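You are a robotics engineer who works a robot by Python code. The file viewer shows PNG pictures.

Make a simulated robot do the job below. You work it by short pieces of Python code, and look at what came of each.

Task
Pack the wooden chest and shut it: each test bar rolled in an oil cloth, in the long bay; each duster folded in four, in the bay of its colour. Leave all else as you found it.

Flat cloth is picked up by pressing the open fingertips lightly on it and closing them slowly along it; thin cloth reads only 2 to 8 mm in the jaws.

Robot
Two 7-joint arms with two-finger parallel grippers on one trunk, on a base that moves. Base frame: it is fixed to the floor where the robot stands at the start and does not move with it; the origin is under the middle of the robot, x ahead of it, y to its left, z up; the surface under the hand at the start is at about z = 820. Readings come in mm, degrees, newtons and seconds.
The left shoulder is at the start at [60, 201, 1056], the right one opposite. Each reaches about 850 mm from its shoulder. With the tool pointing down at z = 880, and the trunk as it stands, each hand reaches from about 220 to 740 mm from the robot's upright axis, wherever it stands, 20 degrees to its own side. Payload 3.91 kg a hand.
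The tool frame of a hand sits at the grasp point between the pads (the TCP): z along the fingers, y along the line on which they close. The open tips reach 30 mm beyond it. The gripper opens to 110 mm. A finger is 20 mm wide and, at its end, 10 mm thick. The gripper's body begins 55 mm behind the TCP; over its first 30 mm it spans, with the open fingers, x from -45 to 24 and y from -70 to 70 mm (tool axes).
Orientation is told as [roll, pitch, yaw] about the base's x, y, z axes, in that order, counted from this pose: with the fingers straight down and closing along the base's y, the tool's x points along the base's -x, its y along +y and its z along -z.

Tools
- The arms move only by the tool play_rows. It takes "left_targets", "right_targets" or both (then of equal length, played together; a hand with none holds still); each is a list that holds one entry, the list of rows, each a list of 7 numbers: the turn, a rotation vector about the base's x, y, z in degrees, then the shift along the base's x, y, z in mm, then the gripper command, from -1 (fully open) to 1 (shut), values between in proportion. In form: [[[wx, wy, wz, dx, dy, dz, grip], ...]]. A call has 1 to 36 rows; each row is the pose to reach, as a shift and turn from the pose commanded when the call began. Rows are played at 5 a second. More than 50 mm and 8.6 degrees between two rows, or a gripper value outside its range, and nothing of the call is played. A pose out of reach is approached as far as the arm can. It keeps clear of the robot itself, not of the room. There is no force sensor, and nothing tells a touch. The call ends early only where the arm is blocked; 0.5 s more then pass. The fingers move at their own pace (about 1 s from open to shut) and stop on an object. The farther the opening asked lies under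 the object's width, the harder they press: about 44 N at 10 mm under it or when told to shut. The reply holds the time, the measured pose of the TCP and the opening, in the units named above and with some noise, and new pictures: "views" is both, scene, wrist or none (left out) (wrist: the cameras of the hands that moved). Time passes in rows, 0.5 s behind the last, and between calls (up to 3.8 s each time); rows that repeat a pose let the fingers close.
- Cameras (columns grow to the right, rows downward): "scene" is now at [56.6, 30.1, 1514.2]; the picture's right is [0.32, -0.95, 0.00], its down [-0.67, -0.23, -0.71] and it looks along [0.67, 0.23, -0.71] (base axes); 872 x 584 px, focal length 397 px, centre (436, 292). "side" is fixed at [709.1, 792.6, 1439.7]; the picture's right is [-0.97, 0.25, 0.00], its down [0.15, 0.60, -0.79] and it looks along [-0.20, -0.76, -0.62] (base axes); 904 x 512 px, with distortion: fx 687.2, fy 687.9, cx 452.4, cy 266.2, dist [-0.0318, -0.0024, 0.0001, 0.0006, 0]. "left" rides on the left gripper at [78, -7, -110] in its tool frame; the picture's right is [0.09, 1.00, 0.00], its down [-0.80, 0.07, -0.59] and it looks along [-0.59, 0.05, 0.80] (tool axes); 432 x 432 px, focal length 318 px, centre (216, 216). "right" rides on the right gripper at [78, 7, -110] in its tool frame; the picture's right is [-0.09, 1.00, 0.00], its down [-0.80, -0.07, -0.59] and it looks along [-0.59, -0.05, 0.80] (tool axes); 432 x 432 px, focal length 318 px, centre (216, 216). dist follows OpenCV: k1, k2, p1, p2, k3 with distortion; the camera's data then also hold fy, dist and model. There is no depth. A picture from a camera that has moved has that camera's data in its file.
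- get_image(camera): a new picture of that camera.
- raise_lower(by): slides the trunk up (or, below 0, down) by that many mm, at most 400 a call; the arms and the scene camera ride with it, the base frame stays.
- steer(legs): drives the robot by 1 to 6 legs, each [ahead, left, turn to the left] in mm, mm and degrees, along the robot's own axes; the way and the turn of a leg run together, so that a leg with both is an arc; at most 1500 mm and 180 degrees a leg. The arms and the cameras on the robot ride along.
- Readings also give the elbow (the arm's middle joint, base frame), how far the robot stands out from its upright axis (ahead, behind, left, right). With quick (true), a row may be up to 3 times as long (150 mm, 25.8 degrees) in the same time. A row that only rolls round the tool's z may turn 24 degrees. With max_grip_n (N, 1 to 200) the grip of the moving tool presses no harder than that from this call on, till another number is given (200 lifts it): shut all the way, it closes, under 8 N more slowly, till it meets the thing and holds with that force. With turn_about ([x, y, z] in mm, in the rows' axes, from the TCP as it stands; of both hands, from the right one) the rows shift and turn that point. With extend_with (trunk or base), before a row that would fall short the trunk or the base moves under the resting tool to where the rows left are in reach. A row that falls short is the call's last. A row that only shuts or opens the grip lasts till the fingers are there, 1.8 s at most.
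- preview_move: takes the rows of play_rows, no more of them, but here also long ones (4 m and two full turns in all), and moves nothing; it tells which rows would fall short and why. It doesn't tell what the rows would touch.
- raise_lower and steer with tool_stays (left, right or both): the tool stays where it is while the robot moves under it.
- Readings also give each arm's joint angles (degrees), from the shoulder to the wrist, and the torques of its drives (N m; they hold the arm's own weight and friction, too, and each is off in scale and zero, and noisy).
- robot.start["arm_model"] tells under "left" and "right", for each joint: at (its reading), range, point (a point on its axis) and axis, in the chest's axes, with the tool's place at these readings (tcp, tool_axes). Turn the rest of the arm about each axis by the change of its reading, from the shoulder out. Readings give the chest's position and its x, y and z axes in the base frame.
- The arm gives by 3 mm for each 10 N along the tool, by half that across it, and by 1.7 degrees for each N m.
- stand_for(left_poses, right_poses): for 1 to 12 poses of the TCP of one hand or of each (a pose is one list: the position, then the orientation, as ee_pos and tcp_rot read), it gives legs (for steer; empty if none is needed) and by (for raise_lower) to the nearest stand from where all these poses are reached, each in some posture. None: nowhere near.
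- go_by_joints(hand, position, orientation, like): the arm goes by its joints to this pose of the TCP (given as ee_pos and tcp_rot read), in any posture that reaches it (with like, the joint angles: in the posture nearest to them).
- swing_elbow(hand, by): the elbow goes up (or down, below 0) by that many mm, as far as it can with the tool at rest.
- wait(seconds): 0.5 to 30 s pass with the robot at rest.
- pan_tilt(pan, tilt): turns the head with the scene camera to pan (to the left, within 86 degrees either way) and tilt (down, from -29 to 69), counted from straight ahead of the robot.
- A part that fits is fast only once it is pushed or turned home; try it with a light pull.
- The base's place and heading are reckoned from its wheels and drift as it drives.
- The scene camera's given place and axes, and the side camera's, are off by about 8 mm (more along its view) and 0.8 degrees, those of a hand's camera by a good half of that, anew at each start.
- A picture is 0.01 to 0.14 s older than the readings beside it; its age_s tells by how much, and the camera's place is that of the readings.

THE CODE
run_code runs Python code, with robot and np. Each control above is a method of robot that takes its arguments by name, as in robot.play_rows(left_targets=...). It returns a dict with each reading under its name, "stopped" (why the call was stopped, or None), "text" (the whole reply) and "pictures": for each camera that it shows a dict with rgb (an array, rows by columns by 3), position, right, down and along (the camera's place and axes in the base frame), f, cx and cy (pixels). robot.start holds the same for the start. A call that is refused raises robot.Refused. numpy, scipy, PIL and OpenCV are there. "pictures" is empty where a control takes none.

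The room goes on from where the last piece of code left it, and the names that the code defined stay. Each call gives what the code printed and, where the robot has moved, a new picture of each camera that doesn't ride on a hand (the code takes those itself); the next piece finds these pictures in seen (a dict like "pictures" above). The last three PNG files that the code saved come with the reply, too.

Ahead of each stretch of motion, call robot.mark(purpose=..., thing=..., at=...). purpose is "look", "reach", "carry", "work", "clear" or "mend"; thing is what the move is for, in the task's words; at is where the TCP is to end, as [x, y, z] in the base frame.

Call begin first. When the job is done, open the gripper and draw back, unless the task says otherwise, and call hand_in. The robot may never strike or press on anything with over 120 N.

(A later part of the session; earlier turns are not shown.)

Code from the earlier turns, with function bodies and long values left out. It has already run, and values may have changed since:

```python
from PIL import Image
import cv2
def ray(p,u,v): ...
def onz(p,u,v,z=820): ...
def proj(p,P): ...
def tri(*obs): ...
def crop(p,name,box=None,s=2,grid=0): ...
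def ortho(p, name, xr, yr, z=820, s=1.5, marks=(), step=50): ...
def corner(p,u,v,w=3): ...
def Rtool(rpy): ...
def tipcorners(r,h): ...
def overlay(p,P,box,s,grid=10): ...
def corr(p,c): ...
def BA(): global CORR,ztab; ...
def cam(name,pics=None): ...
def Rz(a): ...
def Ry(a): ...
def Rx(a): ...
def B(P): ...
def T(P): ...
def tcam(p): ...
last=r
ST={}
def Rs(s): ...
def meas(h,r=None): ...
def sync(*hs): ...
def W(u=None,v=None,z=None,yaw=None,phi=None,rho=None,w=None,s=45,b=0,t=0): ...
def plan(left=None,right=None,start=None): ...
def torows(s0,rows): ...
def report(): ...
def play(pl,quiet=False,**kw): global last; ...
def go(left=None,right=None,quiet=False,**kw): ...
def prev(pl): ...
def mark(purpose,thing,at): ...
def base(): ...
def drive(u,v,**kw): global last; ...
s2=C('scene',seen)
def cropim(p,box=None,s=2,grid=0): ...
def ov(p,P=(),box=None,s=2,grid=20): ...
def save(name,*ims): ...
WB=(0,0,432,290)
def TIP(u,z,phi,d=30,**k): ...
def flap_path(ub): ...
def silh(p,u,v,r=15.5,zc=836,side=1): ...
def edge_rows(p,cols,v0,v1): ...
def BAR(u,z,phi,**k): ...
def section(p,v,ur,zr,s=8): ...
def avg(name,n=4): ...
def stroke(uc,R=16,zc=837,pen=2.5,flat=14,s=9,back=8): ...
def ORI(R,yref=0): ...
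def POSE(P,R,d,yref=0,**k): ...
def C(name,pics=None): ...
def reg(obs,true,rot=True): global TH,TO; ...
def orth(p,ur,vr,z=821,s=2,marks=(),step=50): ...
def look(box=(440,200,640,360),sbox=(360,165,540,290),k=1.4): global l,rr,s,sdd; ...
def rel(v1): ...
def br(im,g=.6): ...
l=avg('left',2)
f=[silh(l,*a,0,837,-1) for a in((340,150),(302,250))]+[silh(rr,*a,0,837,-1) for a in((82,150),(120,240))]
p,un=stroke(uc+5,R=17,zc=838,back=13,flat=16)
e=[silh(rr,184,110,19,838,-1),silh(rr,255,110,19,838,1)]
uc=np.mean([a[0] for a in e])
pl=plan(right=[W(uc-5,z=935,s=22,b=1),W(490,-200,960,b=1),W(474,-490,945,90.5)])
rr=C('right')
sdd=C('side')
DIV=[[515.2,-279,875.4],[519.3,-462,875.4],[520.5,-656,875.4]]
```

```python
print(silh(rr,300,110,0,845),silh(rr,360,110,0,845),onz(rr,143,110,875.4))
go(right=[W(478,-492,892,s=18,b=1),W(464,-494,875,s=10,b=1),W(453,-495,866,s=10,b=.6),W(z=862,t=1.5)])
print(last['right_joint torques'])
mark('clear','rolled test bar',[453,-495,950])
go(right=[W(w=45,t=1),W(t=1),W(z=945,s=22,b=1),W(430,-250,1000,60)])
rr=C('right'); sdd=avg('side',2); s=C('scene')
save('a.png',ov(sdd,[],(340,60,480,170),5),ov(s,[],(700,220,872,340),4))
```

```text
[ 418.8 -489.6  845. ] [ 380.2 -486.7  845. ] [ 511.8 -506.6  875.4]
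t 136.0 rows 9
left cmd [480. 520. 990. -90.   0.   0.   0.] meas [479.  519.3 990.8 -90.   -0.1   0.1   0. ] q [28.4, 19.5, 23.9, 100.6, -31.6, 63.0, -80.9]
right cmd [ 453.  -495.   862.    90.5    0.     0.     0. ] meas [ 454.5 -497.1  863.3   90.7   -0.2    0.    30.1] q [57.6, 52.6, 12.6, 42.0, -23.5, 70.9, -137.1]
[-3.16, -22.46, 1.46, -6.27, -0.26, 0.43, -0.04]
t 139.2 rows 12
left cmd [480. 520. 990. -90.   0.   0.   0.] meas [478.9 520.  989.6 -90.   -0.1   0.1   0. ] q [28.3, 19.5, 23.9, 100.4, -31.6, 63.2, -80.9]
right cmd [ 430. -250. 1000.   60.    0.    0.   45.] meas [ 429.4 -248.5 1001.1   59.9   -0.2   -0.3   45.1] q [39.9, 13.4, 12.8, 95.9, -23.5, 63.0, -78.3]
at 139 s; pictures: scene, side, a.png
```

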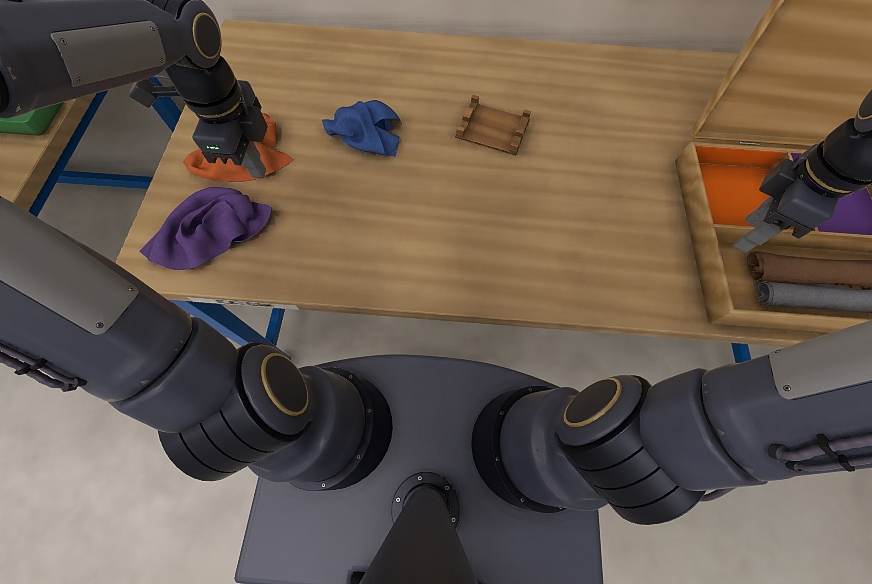

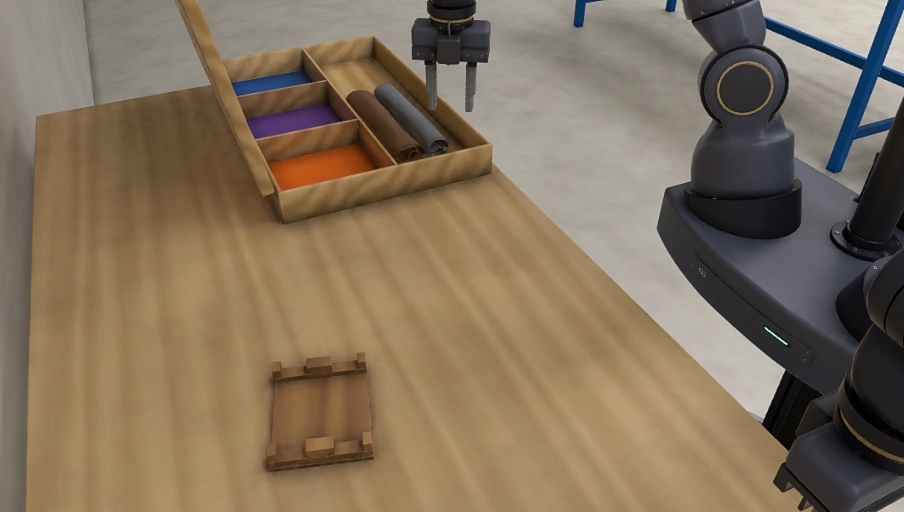

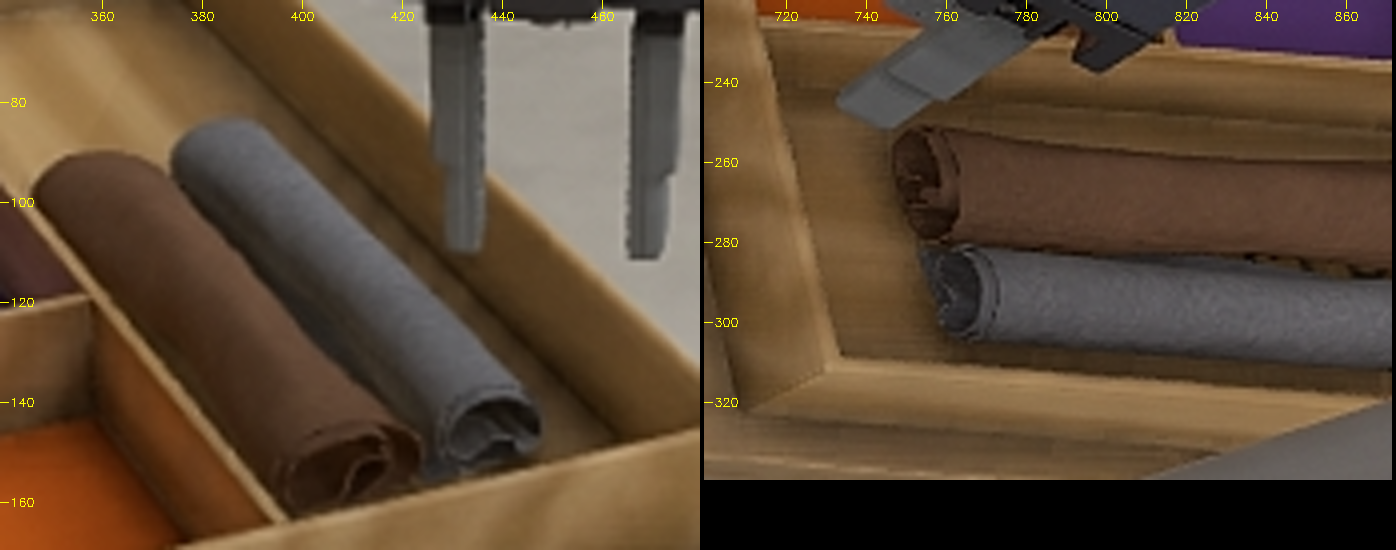

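```python
s=avg('scene',4); l=avg('left',2)
save('a.png',br(ov(s,[],(130,170,290,280),6,10),.75))
save('b.png',br(ov(s,[],(310,90,410,165),7,10),.75),br(ov(l,[],(140,0,432,290),2),.75))
```

```text
at 142 s; pictures: a.png, b.png
```

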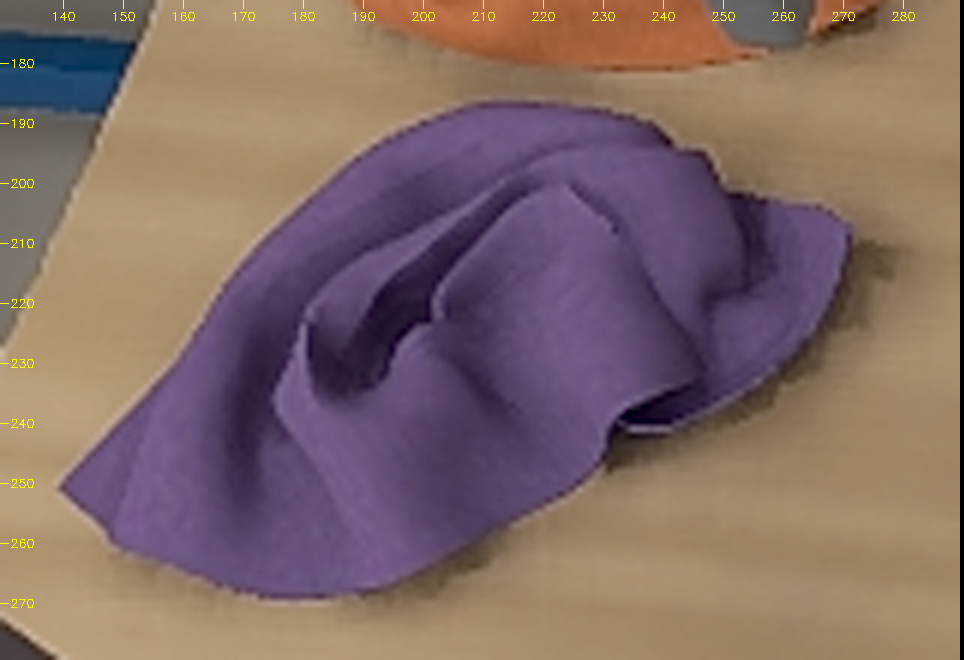

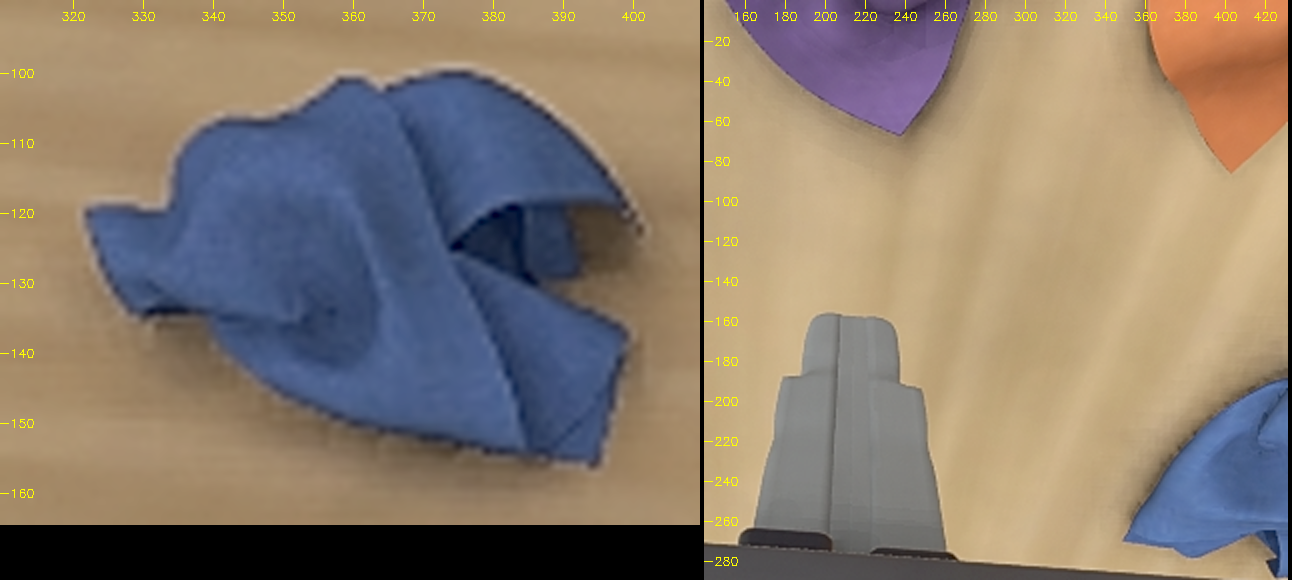

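```python
print('A',tri((s,271.3,208),(l,238,67)))
print('orange',tri((s,294,159),(l,403,86)))
E=[(139,250.5),(148,259),(165,266.5),(180,269),(195,266),(215,256),(229,247),(232,238.5),(245,233),(233,240.5),(243,240.5),(255,234),(265,225),(271,208)]
P=np.array([onz(s,*e,830) for e in E]); print(P[[0,-1]],np.linalg.norm(np.diff(P,axis=0),axis=1).sum())
print('B',onz(s,139,250.5,822))
import glob
print(sorted(glob.glob('pics/*'))[:8],len(glob.glob('pics/*')))
save('a.png',br(orth(s,(330,830),(280,830),830,2),.75))
```

```text
A (array([493.6, 546.5, 838.4]), [0.7, 0.7])
orange (array([632.9, 540.8, 818.1]), [0.5, 0.5])
[[382.9 768.7 830. ]
 [498.5 551.9 830. ]] 363.0291375727402
B [386.8 775.6 822. ]
['pics/000_left.json', 'pics/000_left.png', 'pics/000_right.json', 'pics/000_right.png', 'pics/000_scene.json', 'pics/000_scene.png', 'pics/000_side.json', 'pics/000_side.png'] 418
at 142 s; pictures: a.png
```

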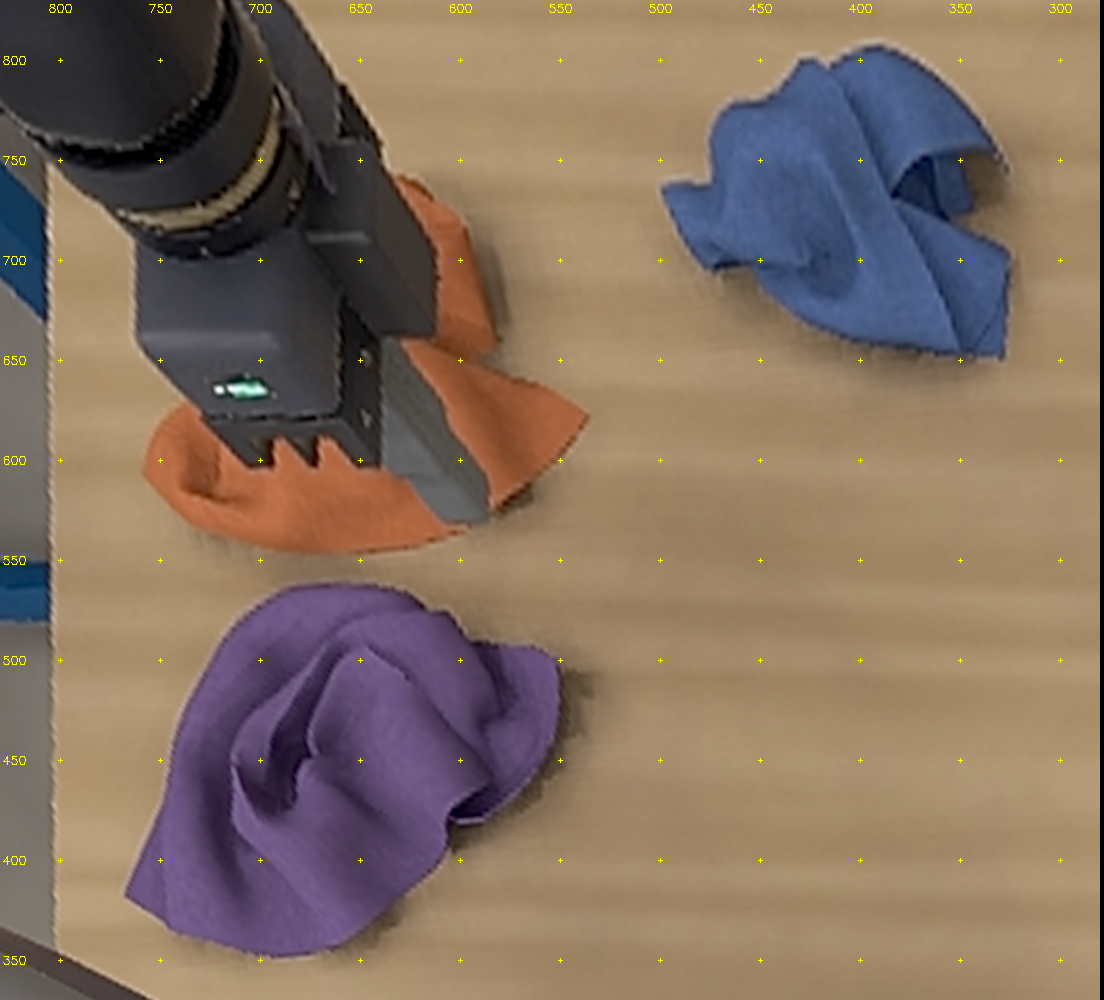

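```python
import json
def load(n,name):
    d=json.load(open(f'pics/{n:03d}_{name}.json')); return d,np.array(Image.open(f'pics/{n:03d}_{name}.png').convert('RGB'))
# right foot: scene at stand 1 (695,383) and at stand 2 (714,401); left foot (146,358) / (288,358)
print('floor pts',onz(s,714,401,0),onz(s,872,365,0),onz(s2,695,384,0),onz(s2,146,358,0),onz(s,290,360,0),onz(s2,0,300,0))
print('left post',[onz(s,276,312,z) for z in (100,300,500,700)])
print('right post',[onz(s,740,345,z) for z in (100,300,500,700)])
save('a.png',ov(s,[],(0,200,872,460),1.6))
```

```text
floor pts [ 366.2 -826.9    0. ] [  557.6 -1467.5     0. ] [ 409.1 -980.     0. ] [ 349.2 1077.2    0. ] [378.6 754.    0. ] [ 531.7 1724.3    0. ]
left post [array([529.5, 808.7, 100. ]), array([463.1, 721.4, 300. ]), array([396.8, 634.1, 500. ]), array([330.4, 546.8, 700. ])]
right post [array([ 557.3, -891.4,  100. ]), array([ 486.9, -732.7,  300. ]), array([ 416.5, -574.1,  500. ]), array([ 346.2, -415.4,  700. ])]
at 142 s; pictures: a.png
```

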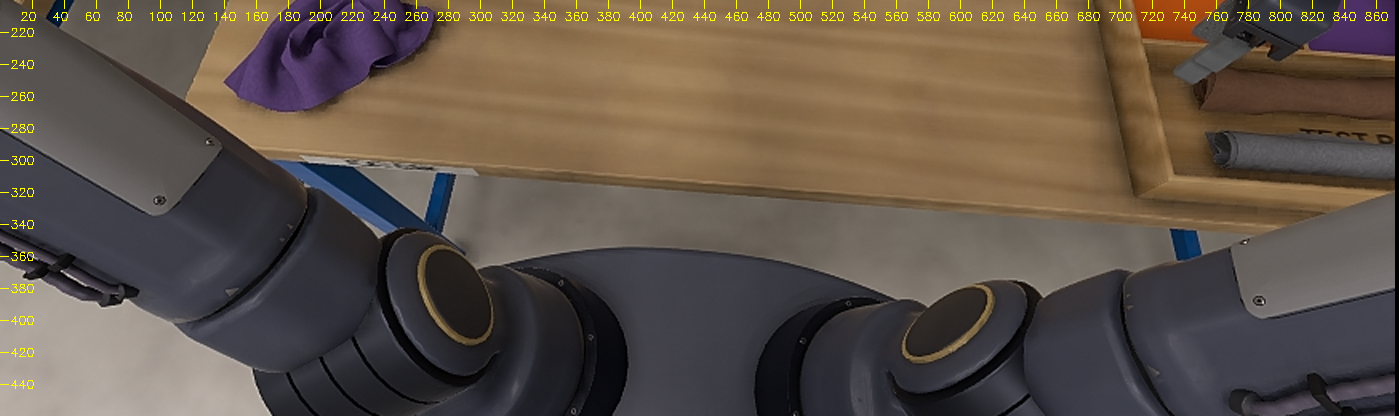

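```python
RK=[onz(s,*corner(s,455.5,136.5,3),821),onz(s,*corner(s,516.5,154.5,3),821),onz(s,*corner(s,224.5,20,4),820),onz(s,*corner(s,294,159,3),821)]
print(RK)
sREF=s
def autoreg(s,ref=None,boxes=None,z=828,show=True):
    # match patches of the rectified table between a reference scene picture and this one
    ref=ref or sREF; ob=[];tr=[]
    for (u0,u1,v0,v1,z) in boxes:
        a=ortho(ref,None,(u0,u1),(v0,v1),z,1).astype(np.float32); m=30
        b=ortho(s,None,(u0-m,u1+m),(v0-m,v1+m),z,1).astype(np.float32)
        R=cv2.matchTemplate(b,a,cv2.TM_CCOEFF_NORMED); _,mx,_,(j,i)=cv2.minMaxLoc(R)
        c=np.array([(u0+u1)/2,(v0+v1)/2]); d=np.array([m-i,m-j]); print('patch',c,d,round(mx,2))
        if mx>.7: ob.append(c+d);tr.append(c)
    return ob,tr
RACKB=(670,860,30,225,830); TFLB=(1010,1090,770,860,820)
mark('reach','duster',[394,749,850])
drive(46,340)
s=C('scene',last['pictures'])
ob,tr=autoreg(s,boxes=[RACKB,TFLB])
if len(ob)==2: reg(ob,tr)
report()
```

```text
[array([725.7, 207.7, 821. ]), array([686.9,  74.5, 821. ]), array([1052.5,  813.6,  820. ]), array([628.8, 539.2, 821. ])]
stopped None base [ 45.1 336.1  -0.6]
patch [765.  127.5] [ 0 -4] 0.93
patch [1050.  815.] [30 30] 0.16
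left cmd [482.7 653.7 990.7 -90.5  -0.    0.1   0. ] meas [482.7 653.7 990.7 -90.5  -0.    0.1   0. ] q [28.3, 19.5, 23.9, 100.4, -31.6, 63.2, -80.9]
right cmd [ 427.5 -115.  1000.8   59.5   -0.1    0.    45. ] meas [ 427.5 -115.  1000.8   59.5   -0.1    0.    45.1] q [40.0, 13.7, 12.8, 95.3, -23.1, 63.4, -78.8]
at 143 s; pictures: scene, side
```

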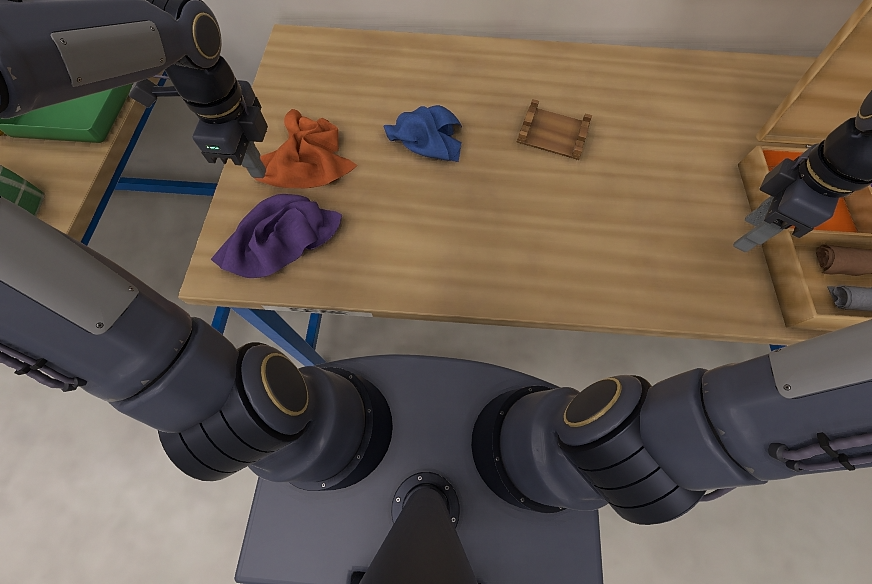

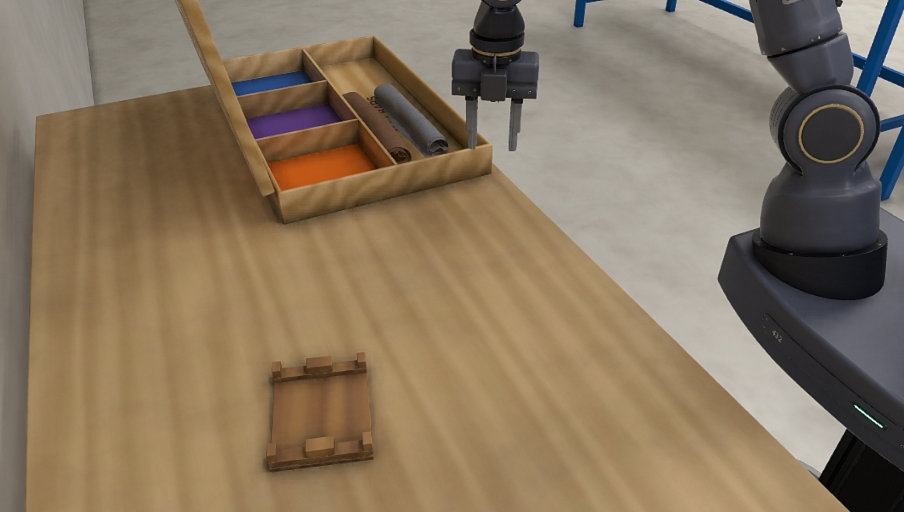

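```python
ob,tr=autoreg(s,boxes=[RACKB,(640,830,310,520,835),(340,550,530,790,830)])
reg(ob,tr)
s=avg('scene',3); l=C('left')
save('a.png',br(orth(s,(330,800),(510,820),826,2.2),.75),br(ov(l,[],(0,0,432,290),1.8),.75))
```

```text
patch [765.  127.5] [ 0 -4] 0.93
patch [735. 415.] [ 0 -5] 0.96
patch [445. 660.] [ 0 -5] 0.95
shift [ 0.  -4.7] rot 0.03 res 0.6 base [ 45.1 341.1  -0.6]
at 143 s; pictures: a.png
```

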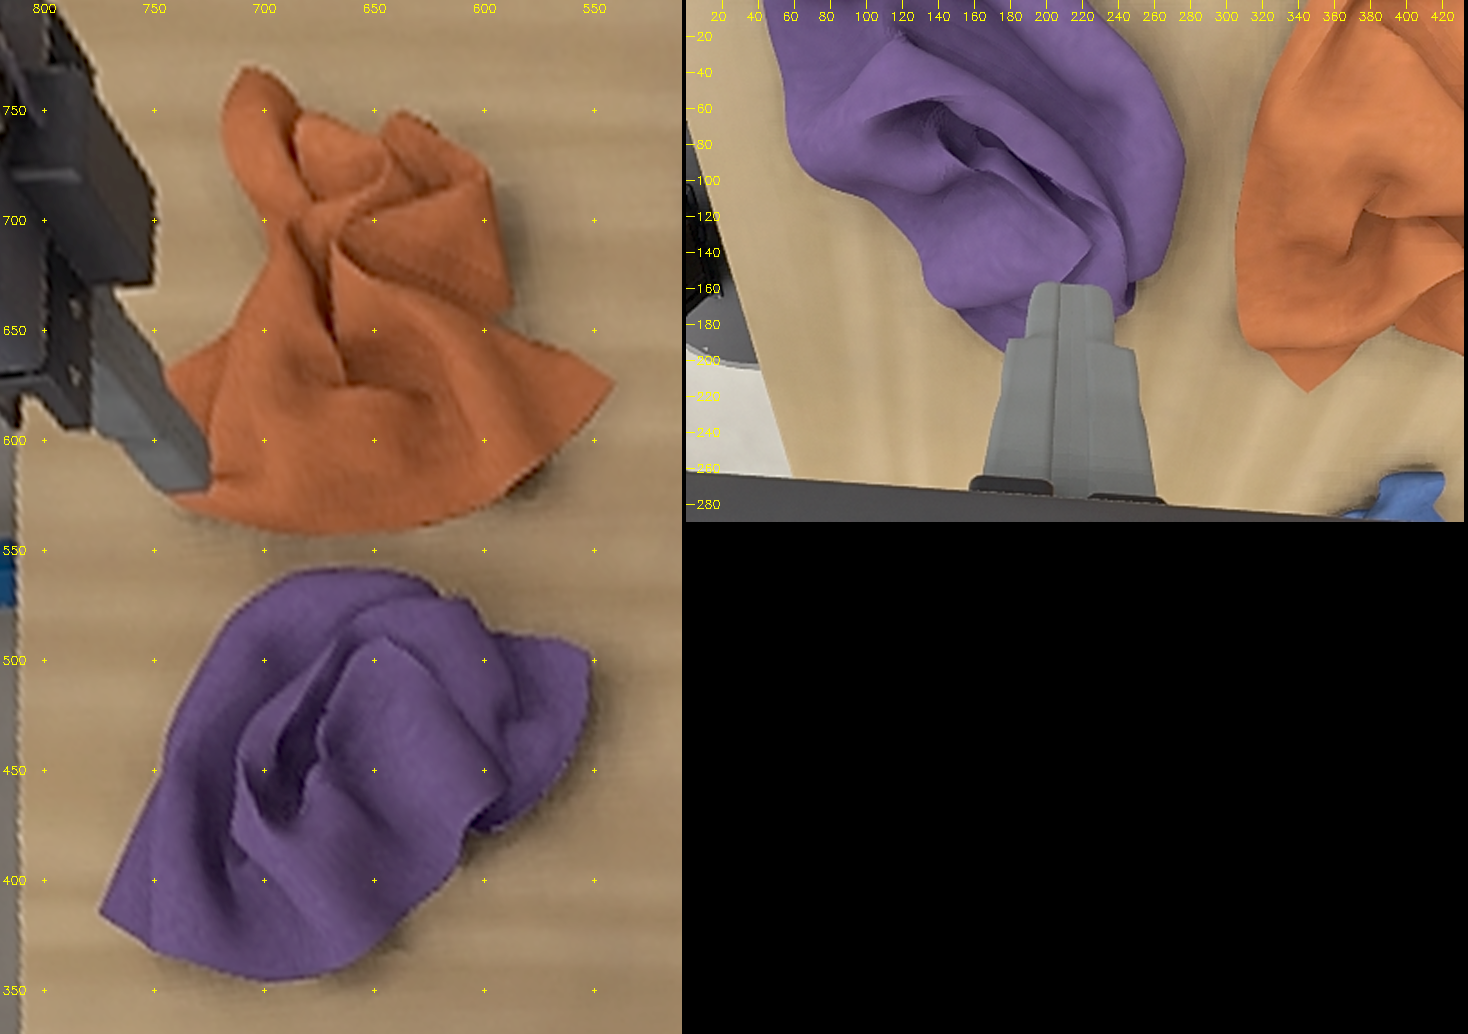

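```python
pl=plan(left=[W(420,720,950,-110,0,0,w=34,b=1),W(394,749,900,-120)],right=[W(450,420,975,135,0,0,w=34,b=1),W(482,570,912,161)])
prev(pl)
play(pl)
l=avg('left',2); rr=avg('right',2)
save('a.png',br(ov(l,[],WB,1.8),.75),br(ov(rr,[],WB,1.8),.75))
```

```text
every row is in reach
t 147.2 rows 16
left cmd [ 394.  749.  900. -120.    0.    0.   34.] meas [ 394.1  748.   900.2 -120.    -0.3   -0.2   34. ] q [48.8, 18.0, 20.3, 114.2, -34.9, 43.5, -124.9]
right cmd [482. 570. 912. 161.   0.   0.  34.] meas [482.3 570.7 910.9 161.1  -0.    0.1  34.7] q [-33.3, 76.8, 35.1, 56.1, -49.3, 76.3, -90.8]
at 147 s; pictures: scene, side, a.png
```

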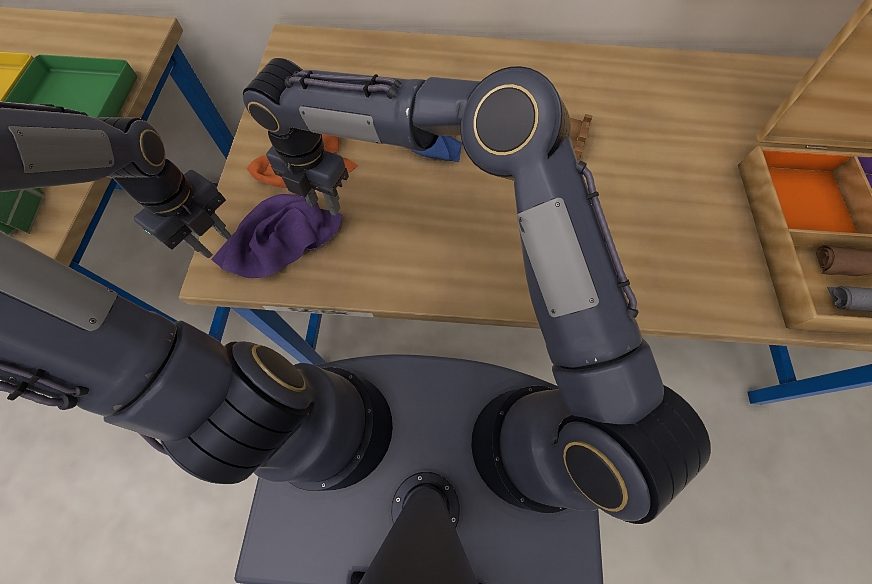

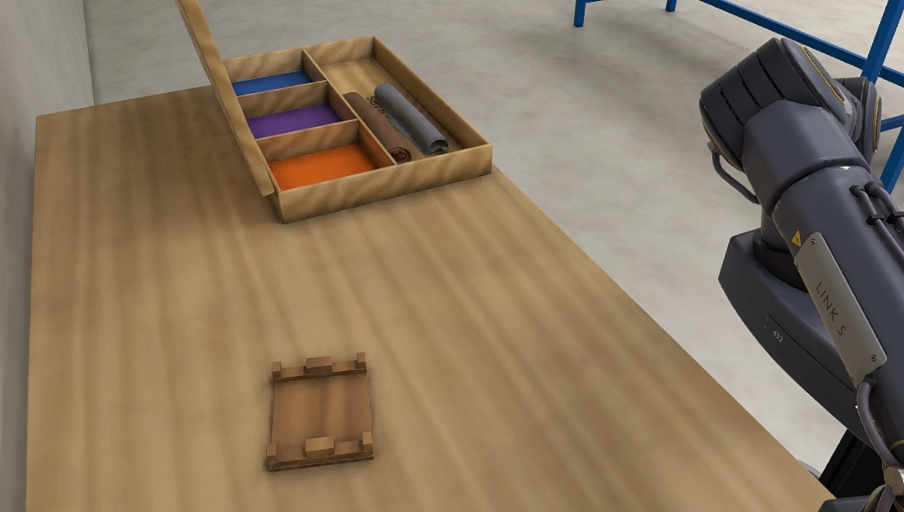

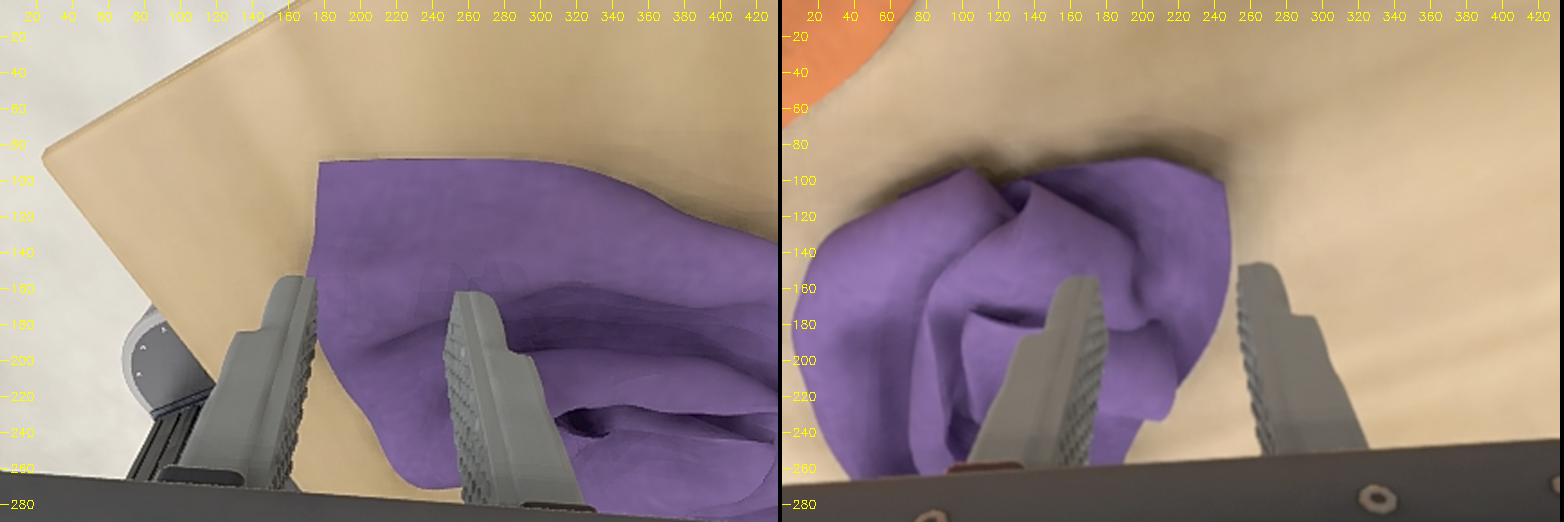

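```python
def foot(u,v,yaw,w,z=822):
    R=Rz(yaw); return [np.array([u,v,z])+R@np.array([sx*10,sy*(w/2+o*10),0]) for sx in(-1,1) for sy in(-1,1) for o in(0,1)]
print(onz(l,177,89.5,822),onz(l,172,150,822),onz(l,260,88,822))
print(tri((rr,245,102),(s,342,214)),[onz(rr,*a,835) for a in((245,102),(248,140),(205,87),(195,140),(240,175))])
save('a.png',br(ov(l,foot(394,752,-120,34),(120,50,330,220),3),.75),br(ov(rr,foot(486,565,161,28,832),(110,50,320,220),3),.75))
```

```text
[388.6 780.2 822. ] [368.5 750.2 822. ] [430.2 762.  822. ]
(array([494.1, 546.9, 840.6]), [0.3, 0.3]) [array([492.3, 547.4, 835. ]), array([470.6, 553.7, 835. ]), array([508.6, 564.4, 835. ]), array([483.5, 582.8, 835. ]), array([450.3, 566.8, 835. ])]
at 147 s; pictures: a.png
```

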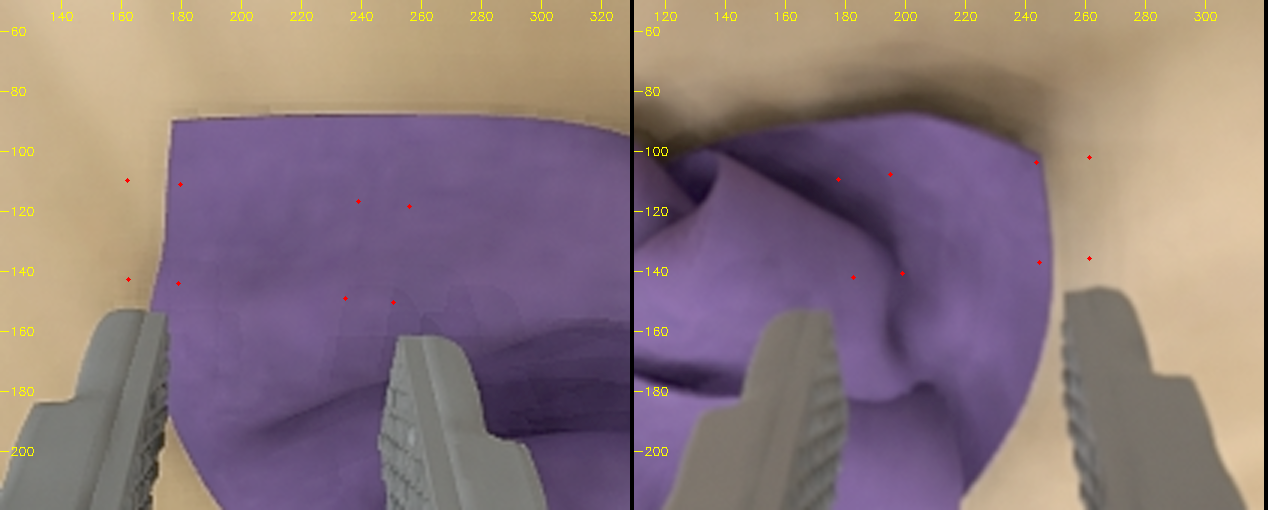

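```python
def tooly(yaw): return np.array([-np.sin(np.radians(yaw)),np.cos(np.radians(yaw))])
cl=np.array([395.5,753.5]); cr=np.array([484.5,560])
mark('reach','duster',[*cl,849])
go(left=[W(*cl,868,w=32,s=20,b=.8),W(z=854,s=12),W(z=848.8,t=2)],right=[W(*cr,878,w=30,s=20,b=.8),W(z=854,s=12),W(z=849,t=2)])
l=C('left'); rr=C('right')
save('a.png',br(ov(l,[],(110,70,330,240),2.6),.75),br(ov(rr,[],(100,70,320,240),2.6),.75))
```

```text
t 148.9 rows 6
left cmd [ 395.5  753.5  848.8 -120.     0.     0.    32. ] meas [ 395.8  754.1  850.7 -120.     0.     0.1   32. ] q [47.5, 25.6, 16.2, 113.7, -41.5, 37.4, -120.4]
right cmd [484.5 560.  849.  161.    0.    0.   30. ] meas [485.1 559.8 851.6 161.   -0.1   0.3  29.5] q [-30.2, 80.9, 33.9, 59.6, -52.8, 69.7, -89.3]
at 149 s; pictures: scene, side, a.png
```

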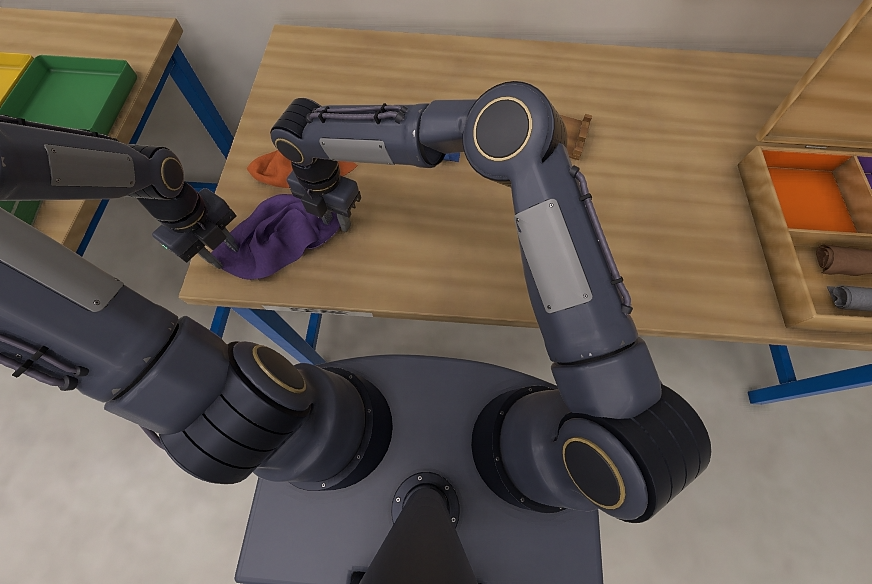

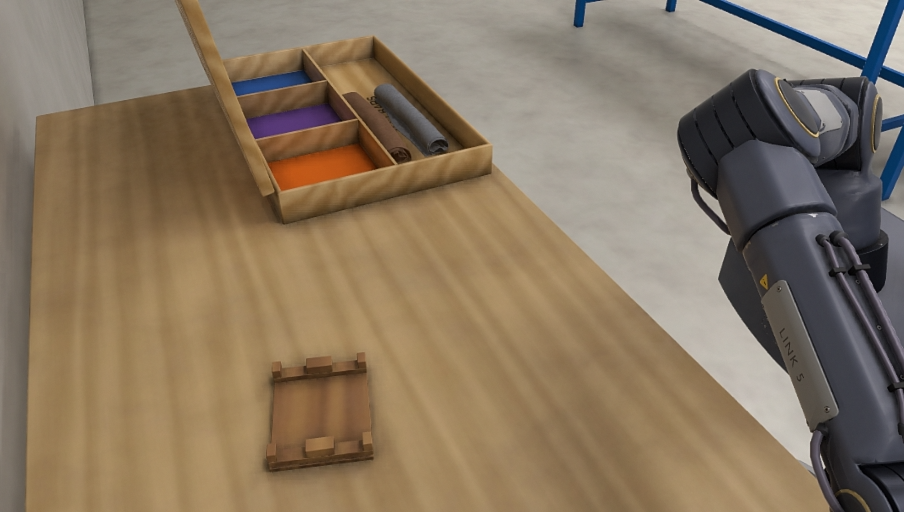

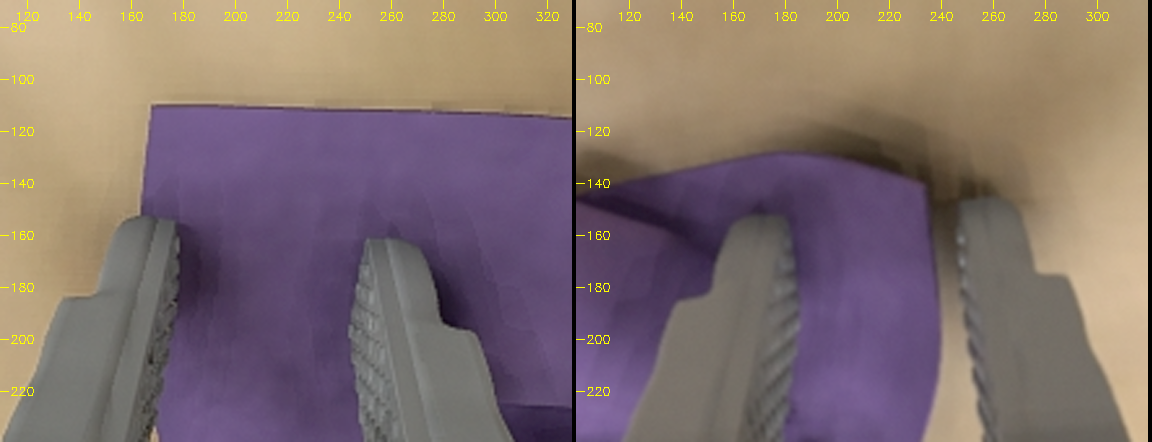

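```python
mark('work','duster',[*cl,849])
go(left=[W(*(cl+14*tooly(-120)),848.5,w=0,t=7),W(t=2)],right=[W(*(cr-13*tooly(161)),849,w=0,t=7),W(t=2)])
l=C('left'); rr=C('right')
save('a.png',br(ov(l,[],(110,70,330,240),2.6),.75),br(ov(rr,[],(100,70,320,240),2.6),.75))
```

```text
t 150.8 rows 9
left cmd [ 407.6  746.5  848.5 -120.     0.     0.     0. ] meas [ 408.1  747.7  851.2 -119.9    0.2    0.3    3.4] q [45.4, 26.7, 16.1, 112.5, -41.9, 38.3, -118.3]
right cmd [488.7 572.3 849.  161.    0.    0.    0. ] meas [488.9 572.1 852.  160.9  -0.1   0.2   1.7] q [-31.8, 82.9, 34.0, 55.0, -52.3, 71.4, -90.8]
at 151 s; pictures: scene, side, a.png
```

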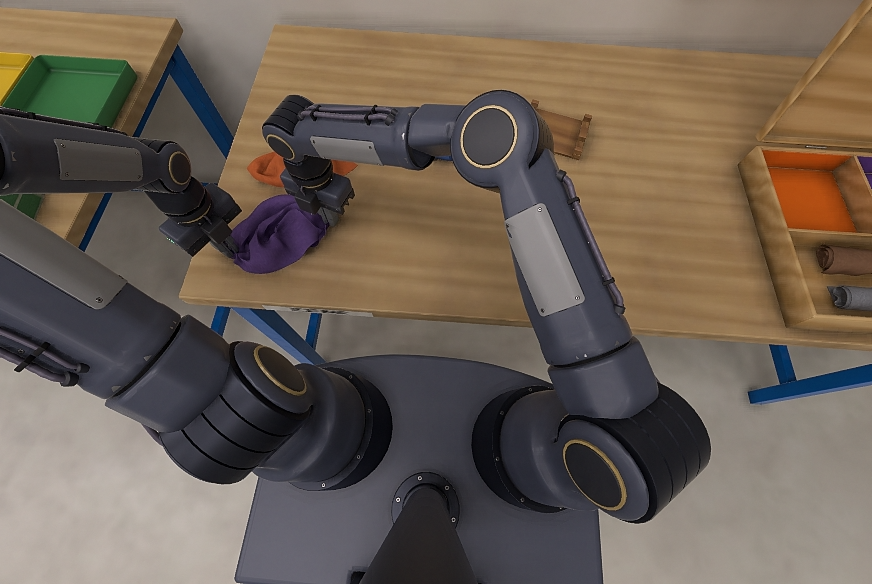

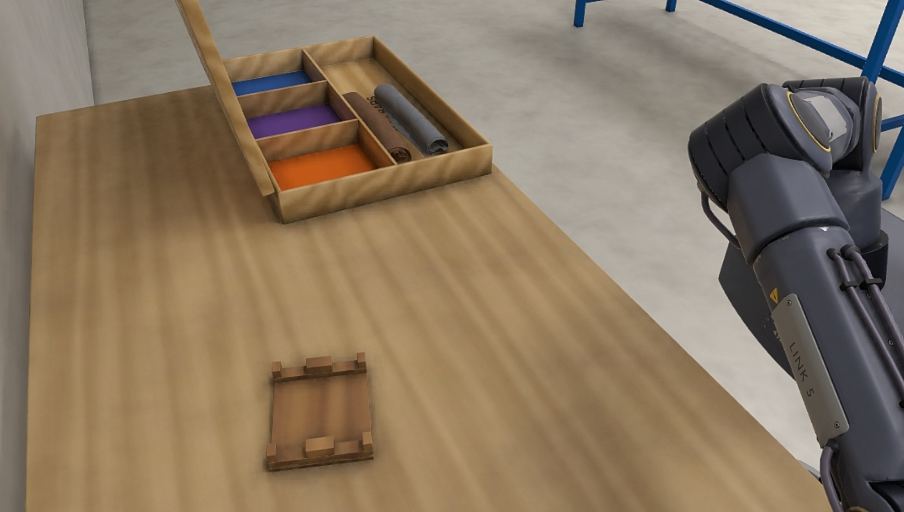

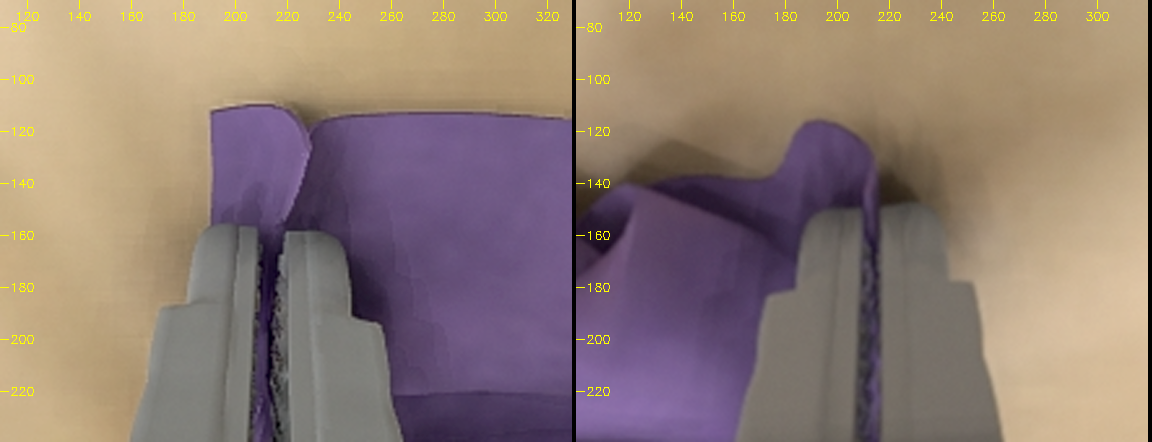

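```python
pl=plan(left=[W(415,720,960,-108,s=35,b=1),W(450,600,1130,-95,b=1),W(480,470,1195,-90)],right=[W(470,530,960,135,s=35,b=1),W(465,385,1130,105,b=1),W(480,235,1195,90)])
prev(pl)
mark('work','duster',[480,470,1195])
play(pl)
l=C('left'); rr=C('right'); s=C('scene')
save('a.png',br(ov(l,[],WB,1.4),.75),br(ov(rr,[],WB,1.4),.75))
```

```text
every row is in reach
t 154.4 rows 13
left cmd [ 480.  470. 1195.  -90.    0.    0.    0.] meas [ 479.3  469.2 1194.1  -90.2    0.1    0.2    2.1] q [0.7, 21.5, 39.2, 76.2, -29.7, 99.0, -53.4]
right cmd [ 480.  235. 1195.   90.    0.    0.    0.] meas [ 480.3  234.5 1196.6   90.1    0.2   -0.     1.7] q [-8.5, 22.6, 30.3, 73.9, -27.1, 98.7, -53.8]
at 155 s; pictures: scene, side, a.png
```

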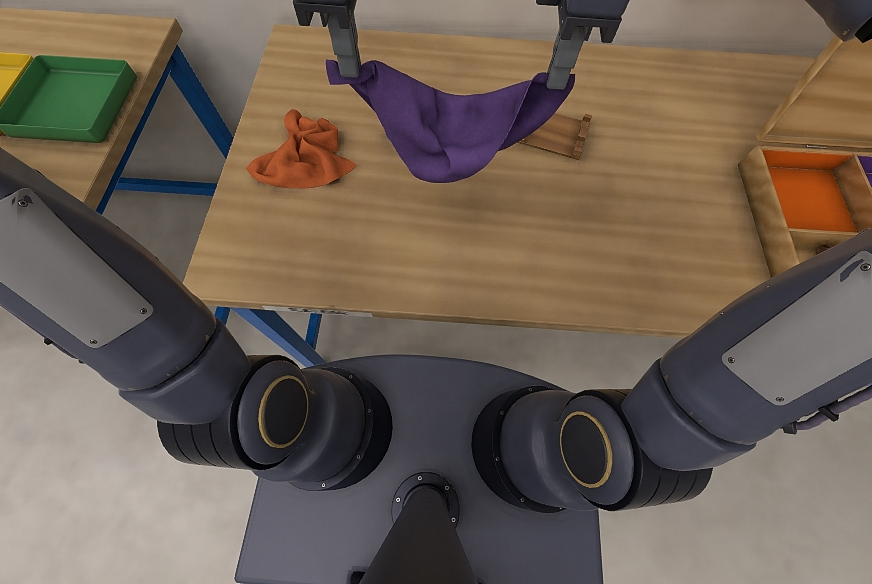

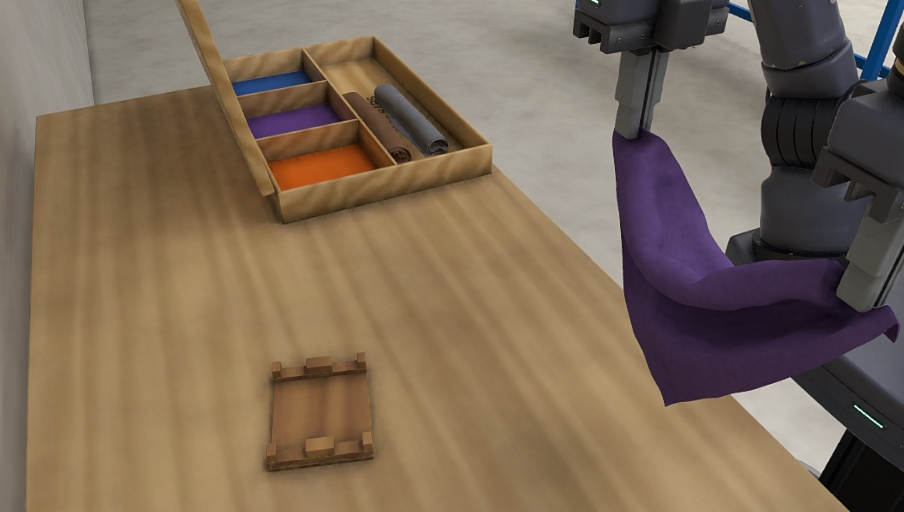

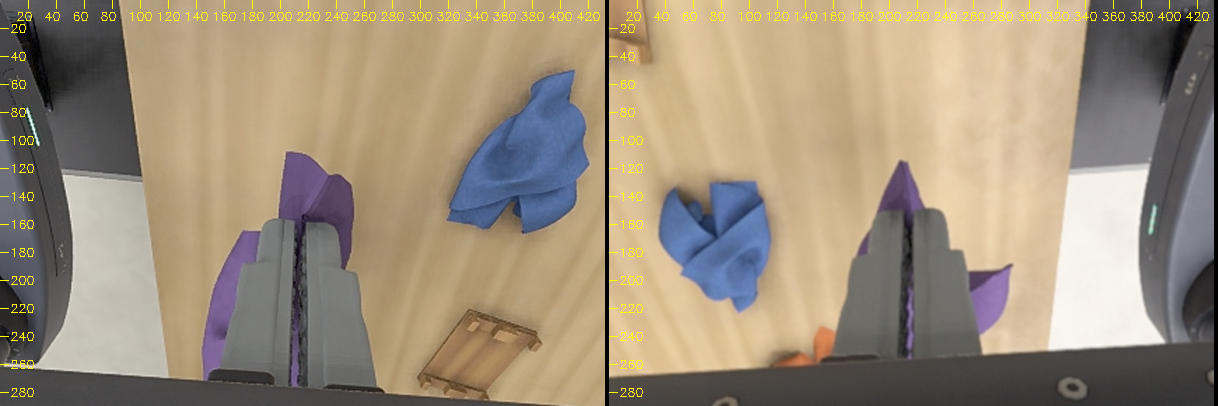

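```python
sdd=C('side')
save('a.png',br(ov(sdd,[],(580,110,904,420),2.6),.6),br(ov(s,[],(310,40,590,200),2.6),.6))
print(tri((rr,288,188),(l,173,165)))
for z in (900,950,1000,1050): print(z,onz(sdd,667,404,z),onz(rr,288,188,z),onz(l,173,165,z))
```

```text
(array([420.6, 368. , 971.8]), [18.4, 18.4])
900 [449.1 324.5 900. ] [386.3 413.  900. ] [431.3 333.8 900. ]
950 [485.1 355.1 950. ] [397.2 381.7 950. ] [436.6 359.8 950. ]
1000 [ 521.   385.6 1000. ] [ 408.   350.5 1000. ] [ 442.   385.9 1000. ]
1050 [ 557.   416.2 1050. ] [ 418.8  319.2 1050. ] [ 447.4  411.9 1050. ]
at 156 s; pictures: a.png
```

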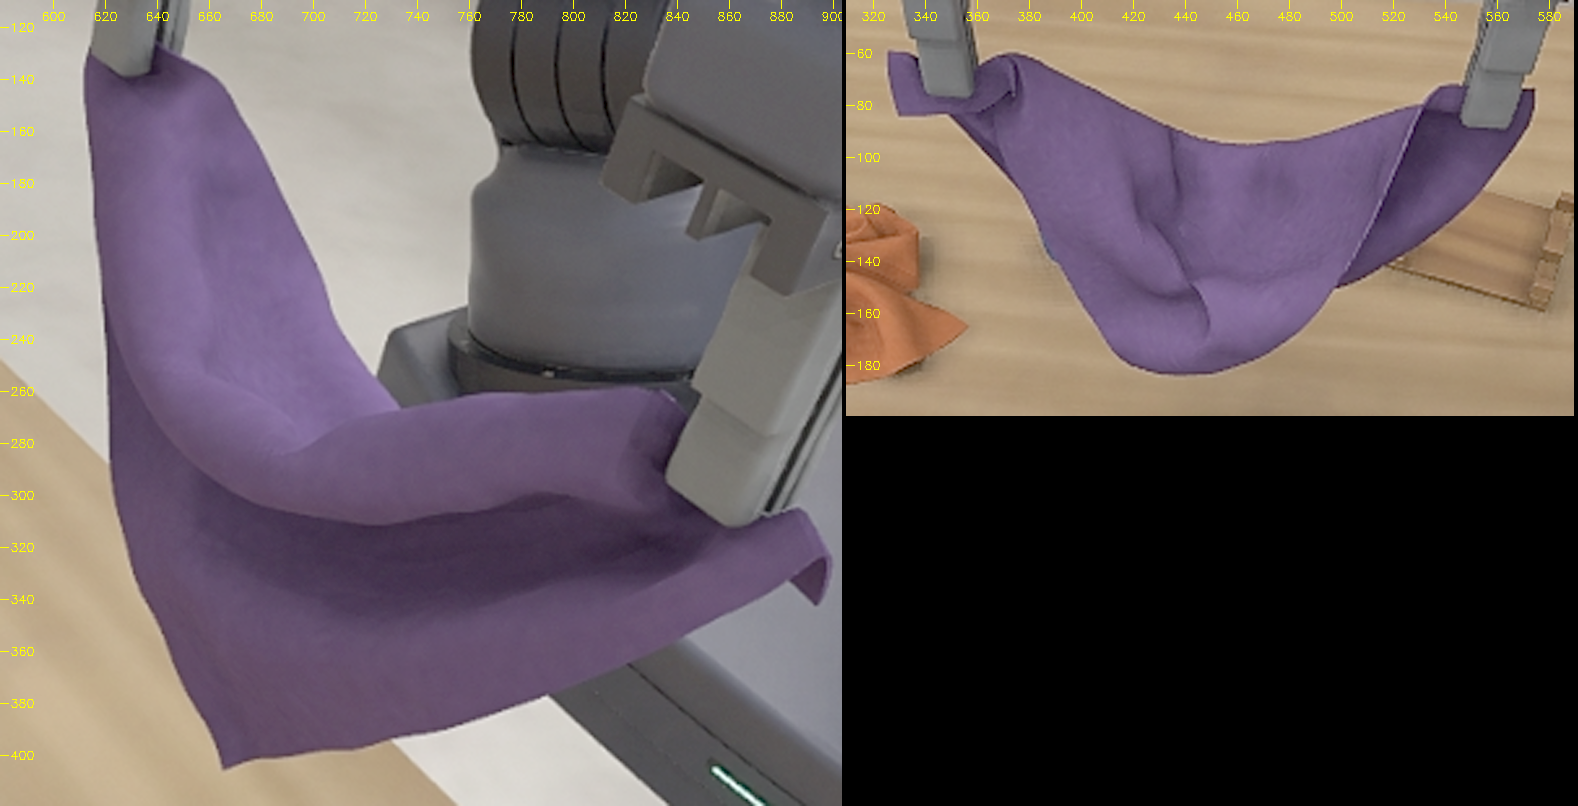

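```python
mark('carry','duster',[400,150,1090])
drive(45,0)
s=C('scene',last['pictures'])
ob,tr=autoreg(s,boxes=[RACKB,(640,830,310,520,835),(560,780,530,770,835),(325,440,-330,-250,850)])
```

```text
stopped None base [42.3 13.7 -0.2]
patch [765.  127.5] [1 5] 0.23
patch [735. 415.] [1 8] 0.93
patch [670. 650.] [-20 -30] 0.35
patch [ 382.5 -290. ] [0 5] 0.72
at 159 s; pictures: scene, side
```

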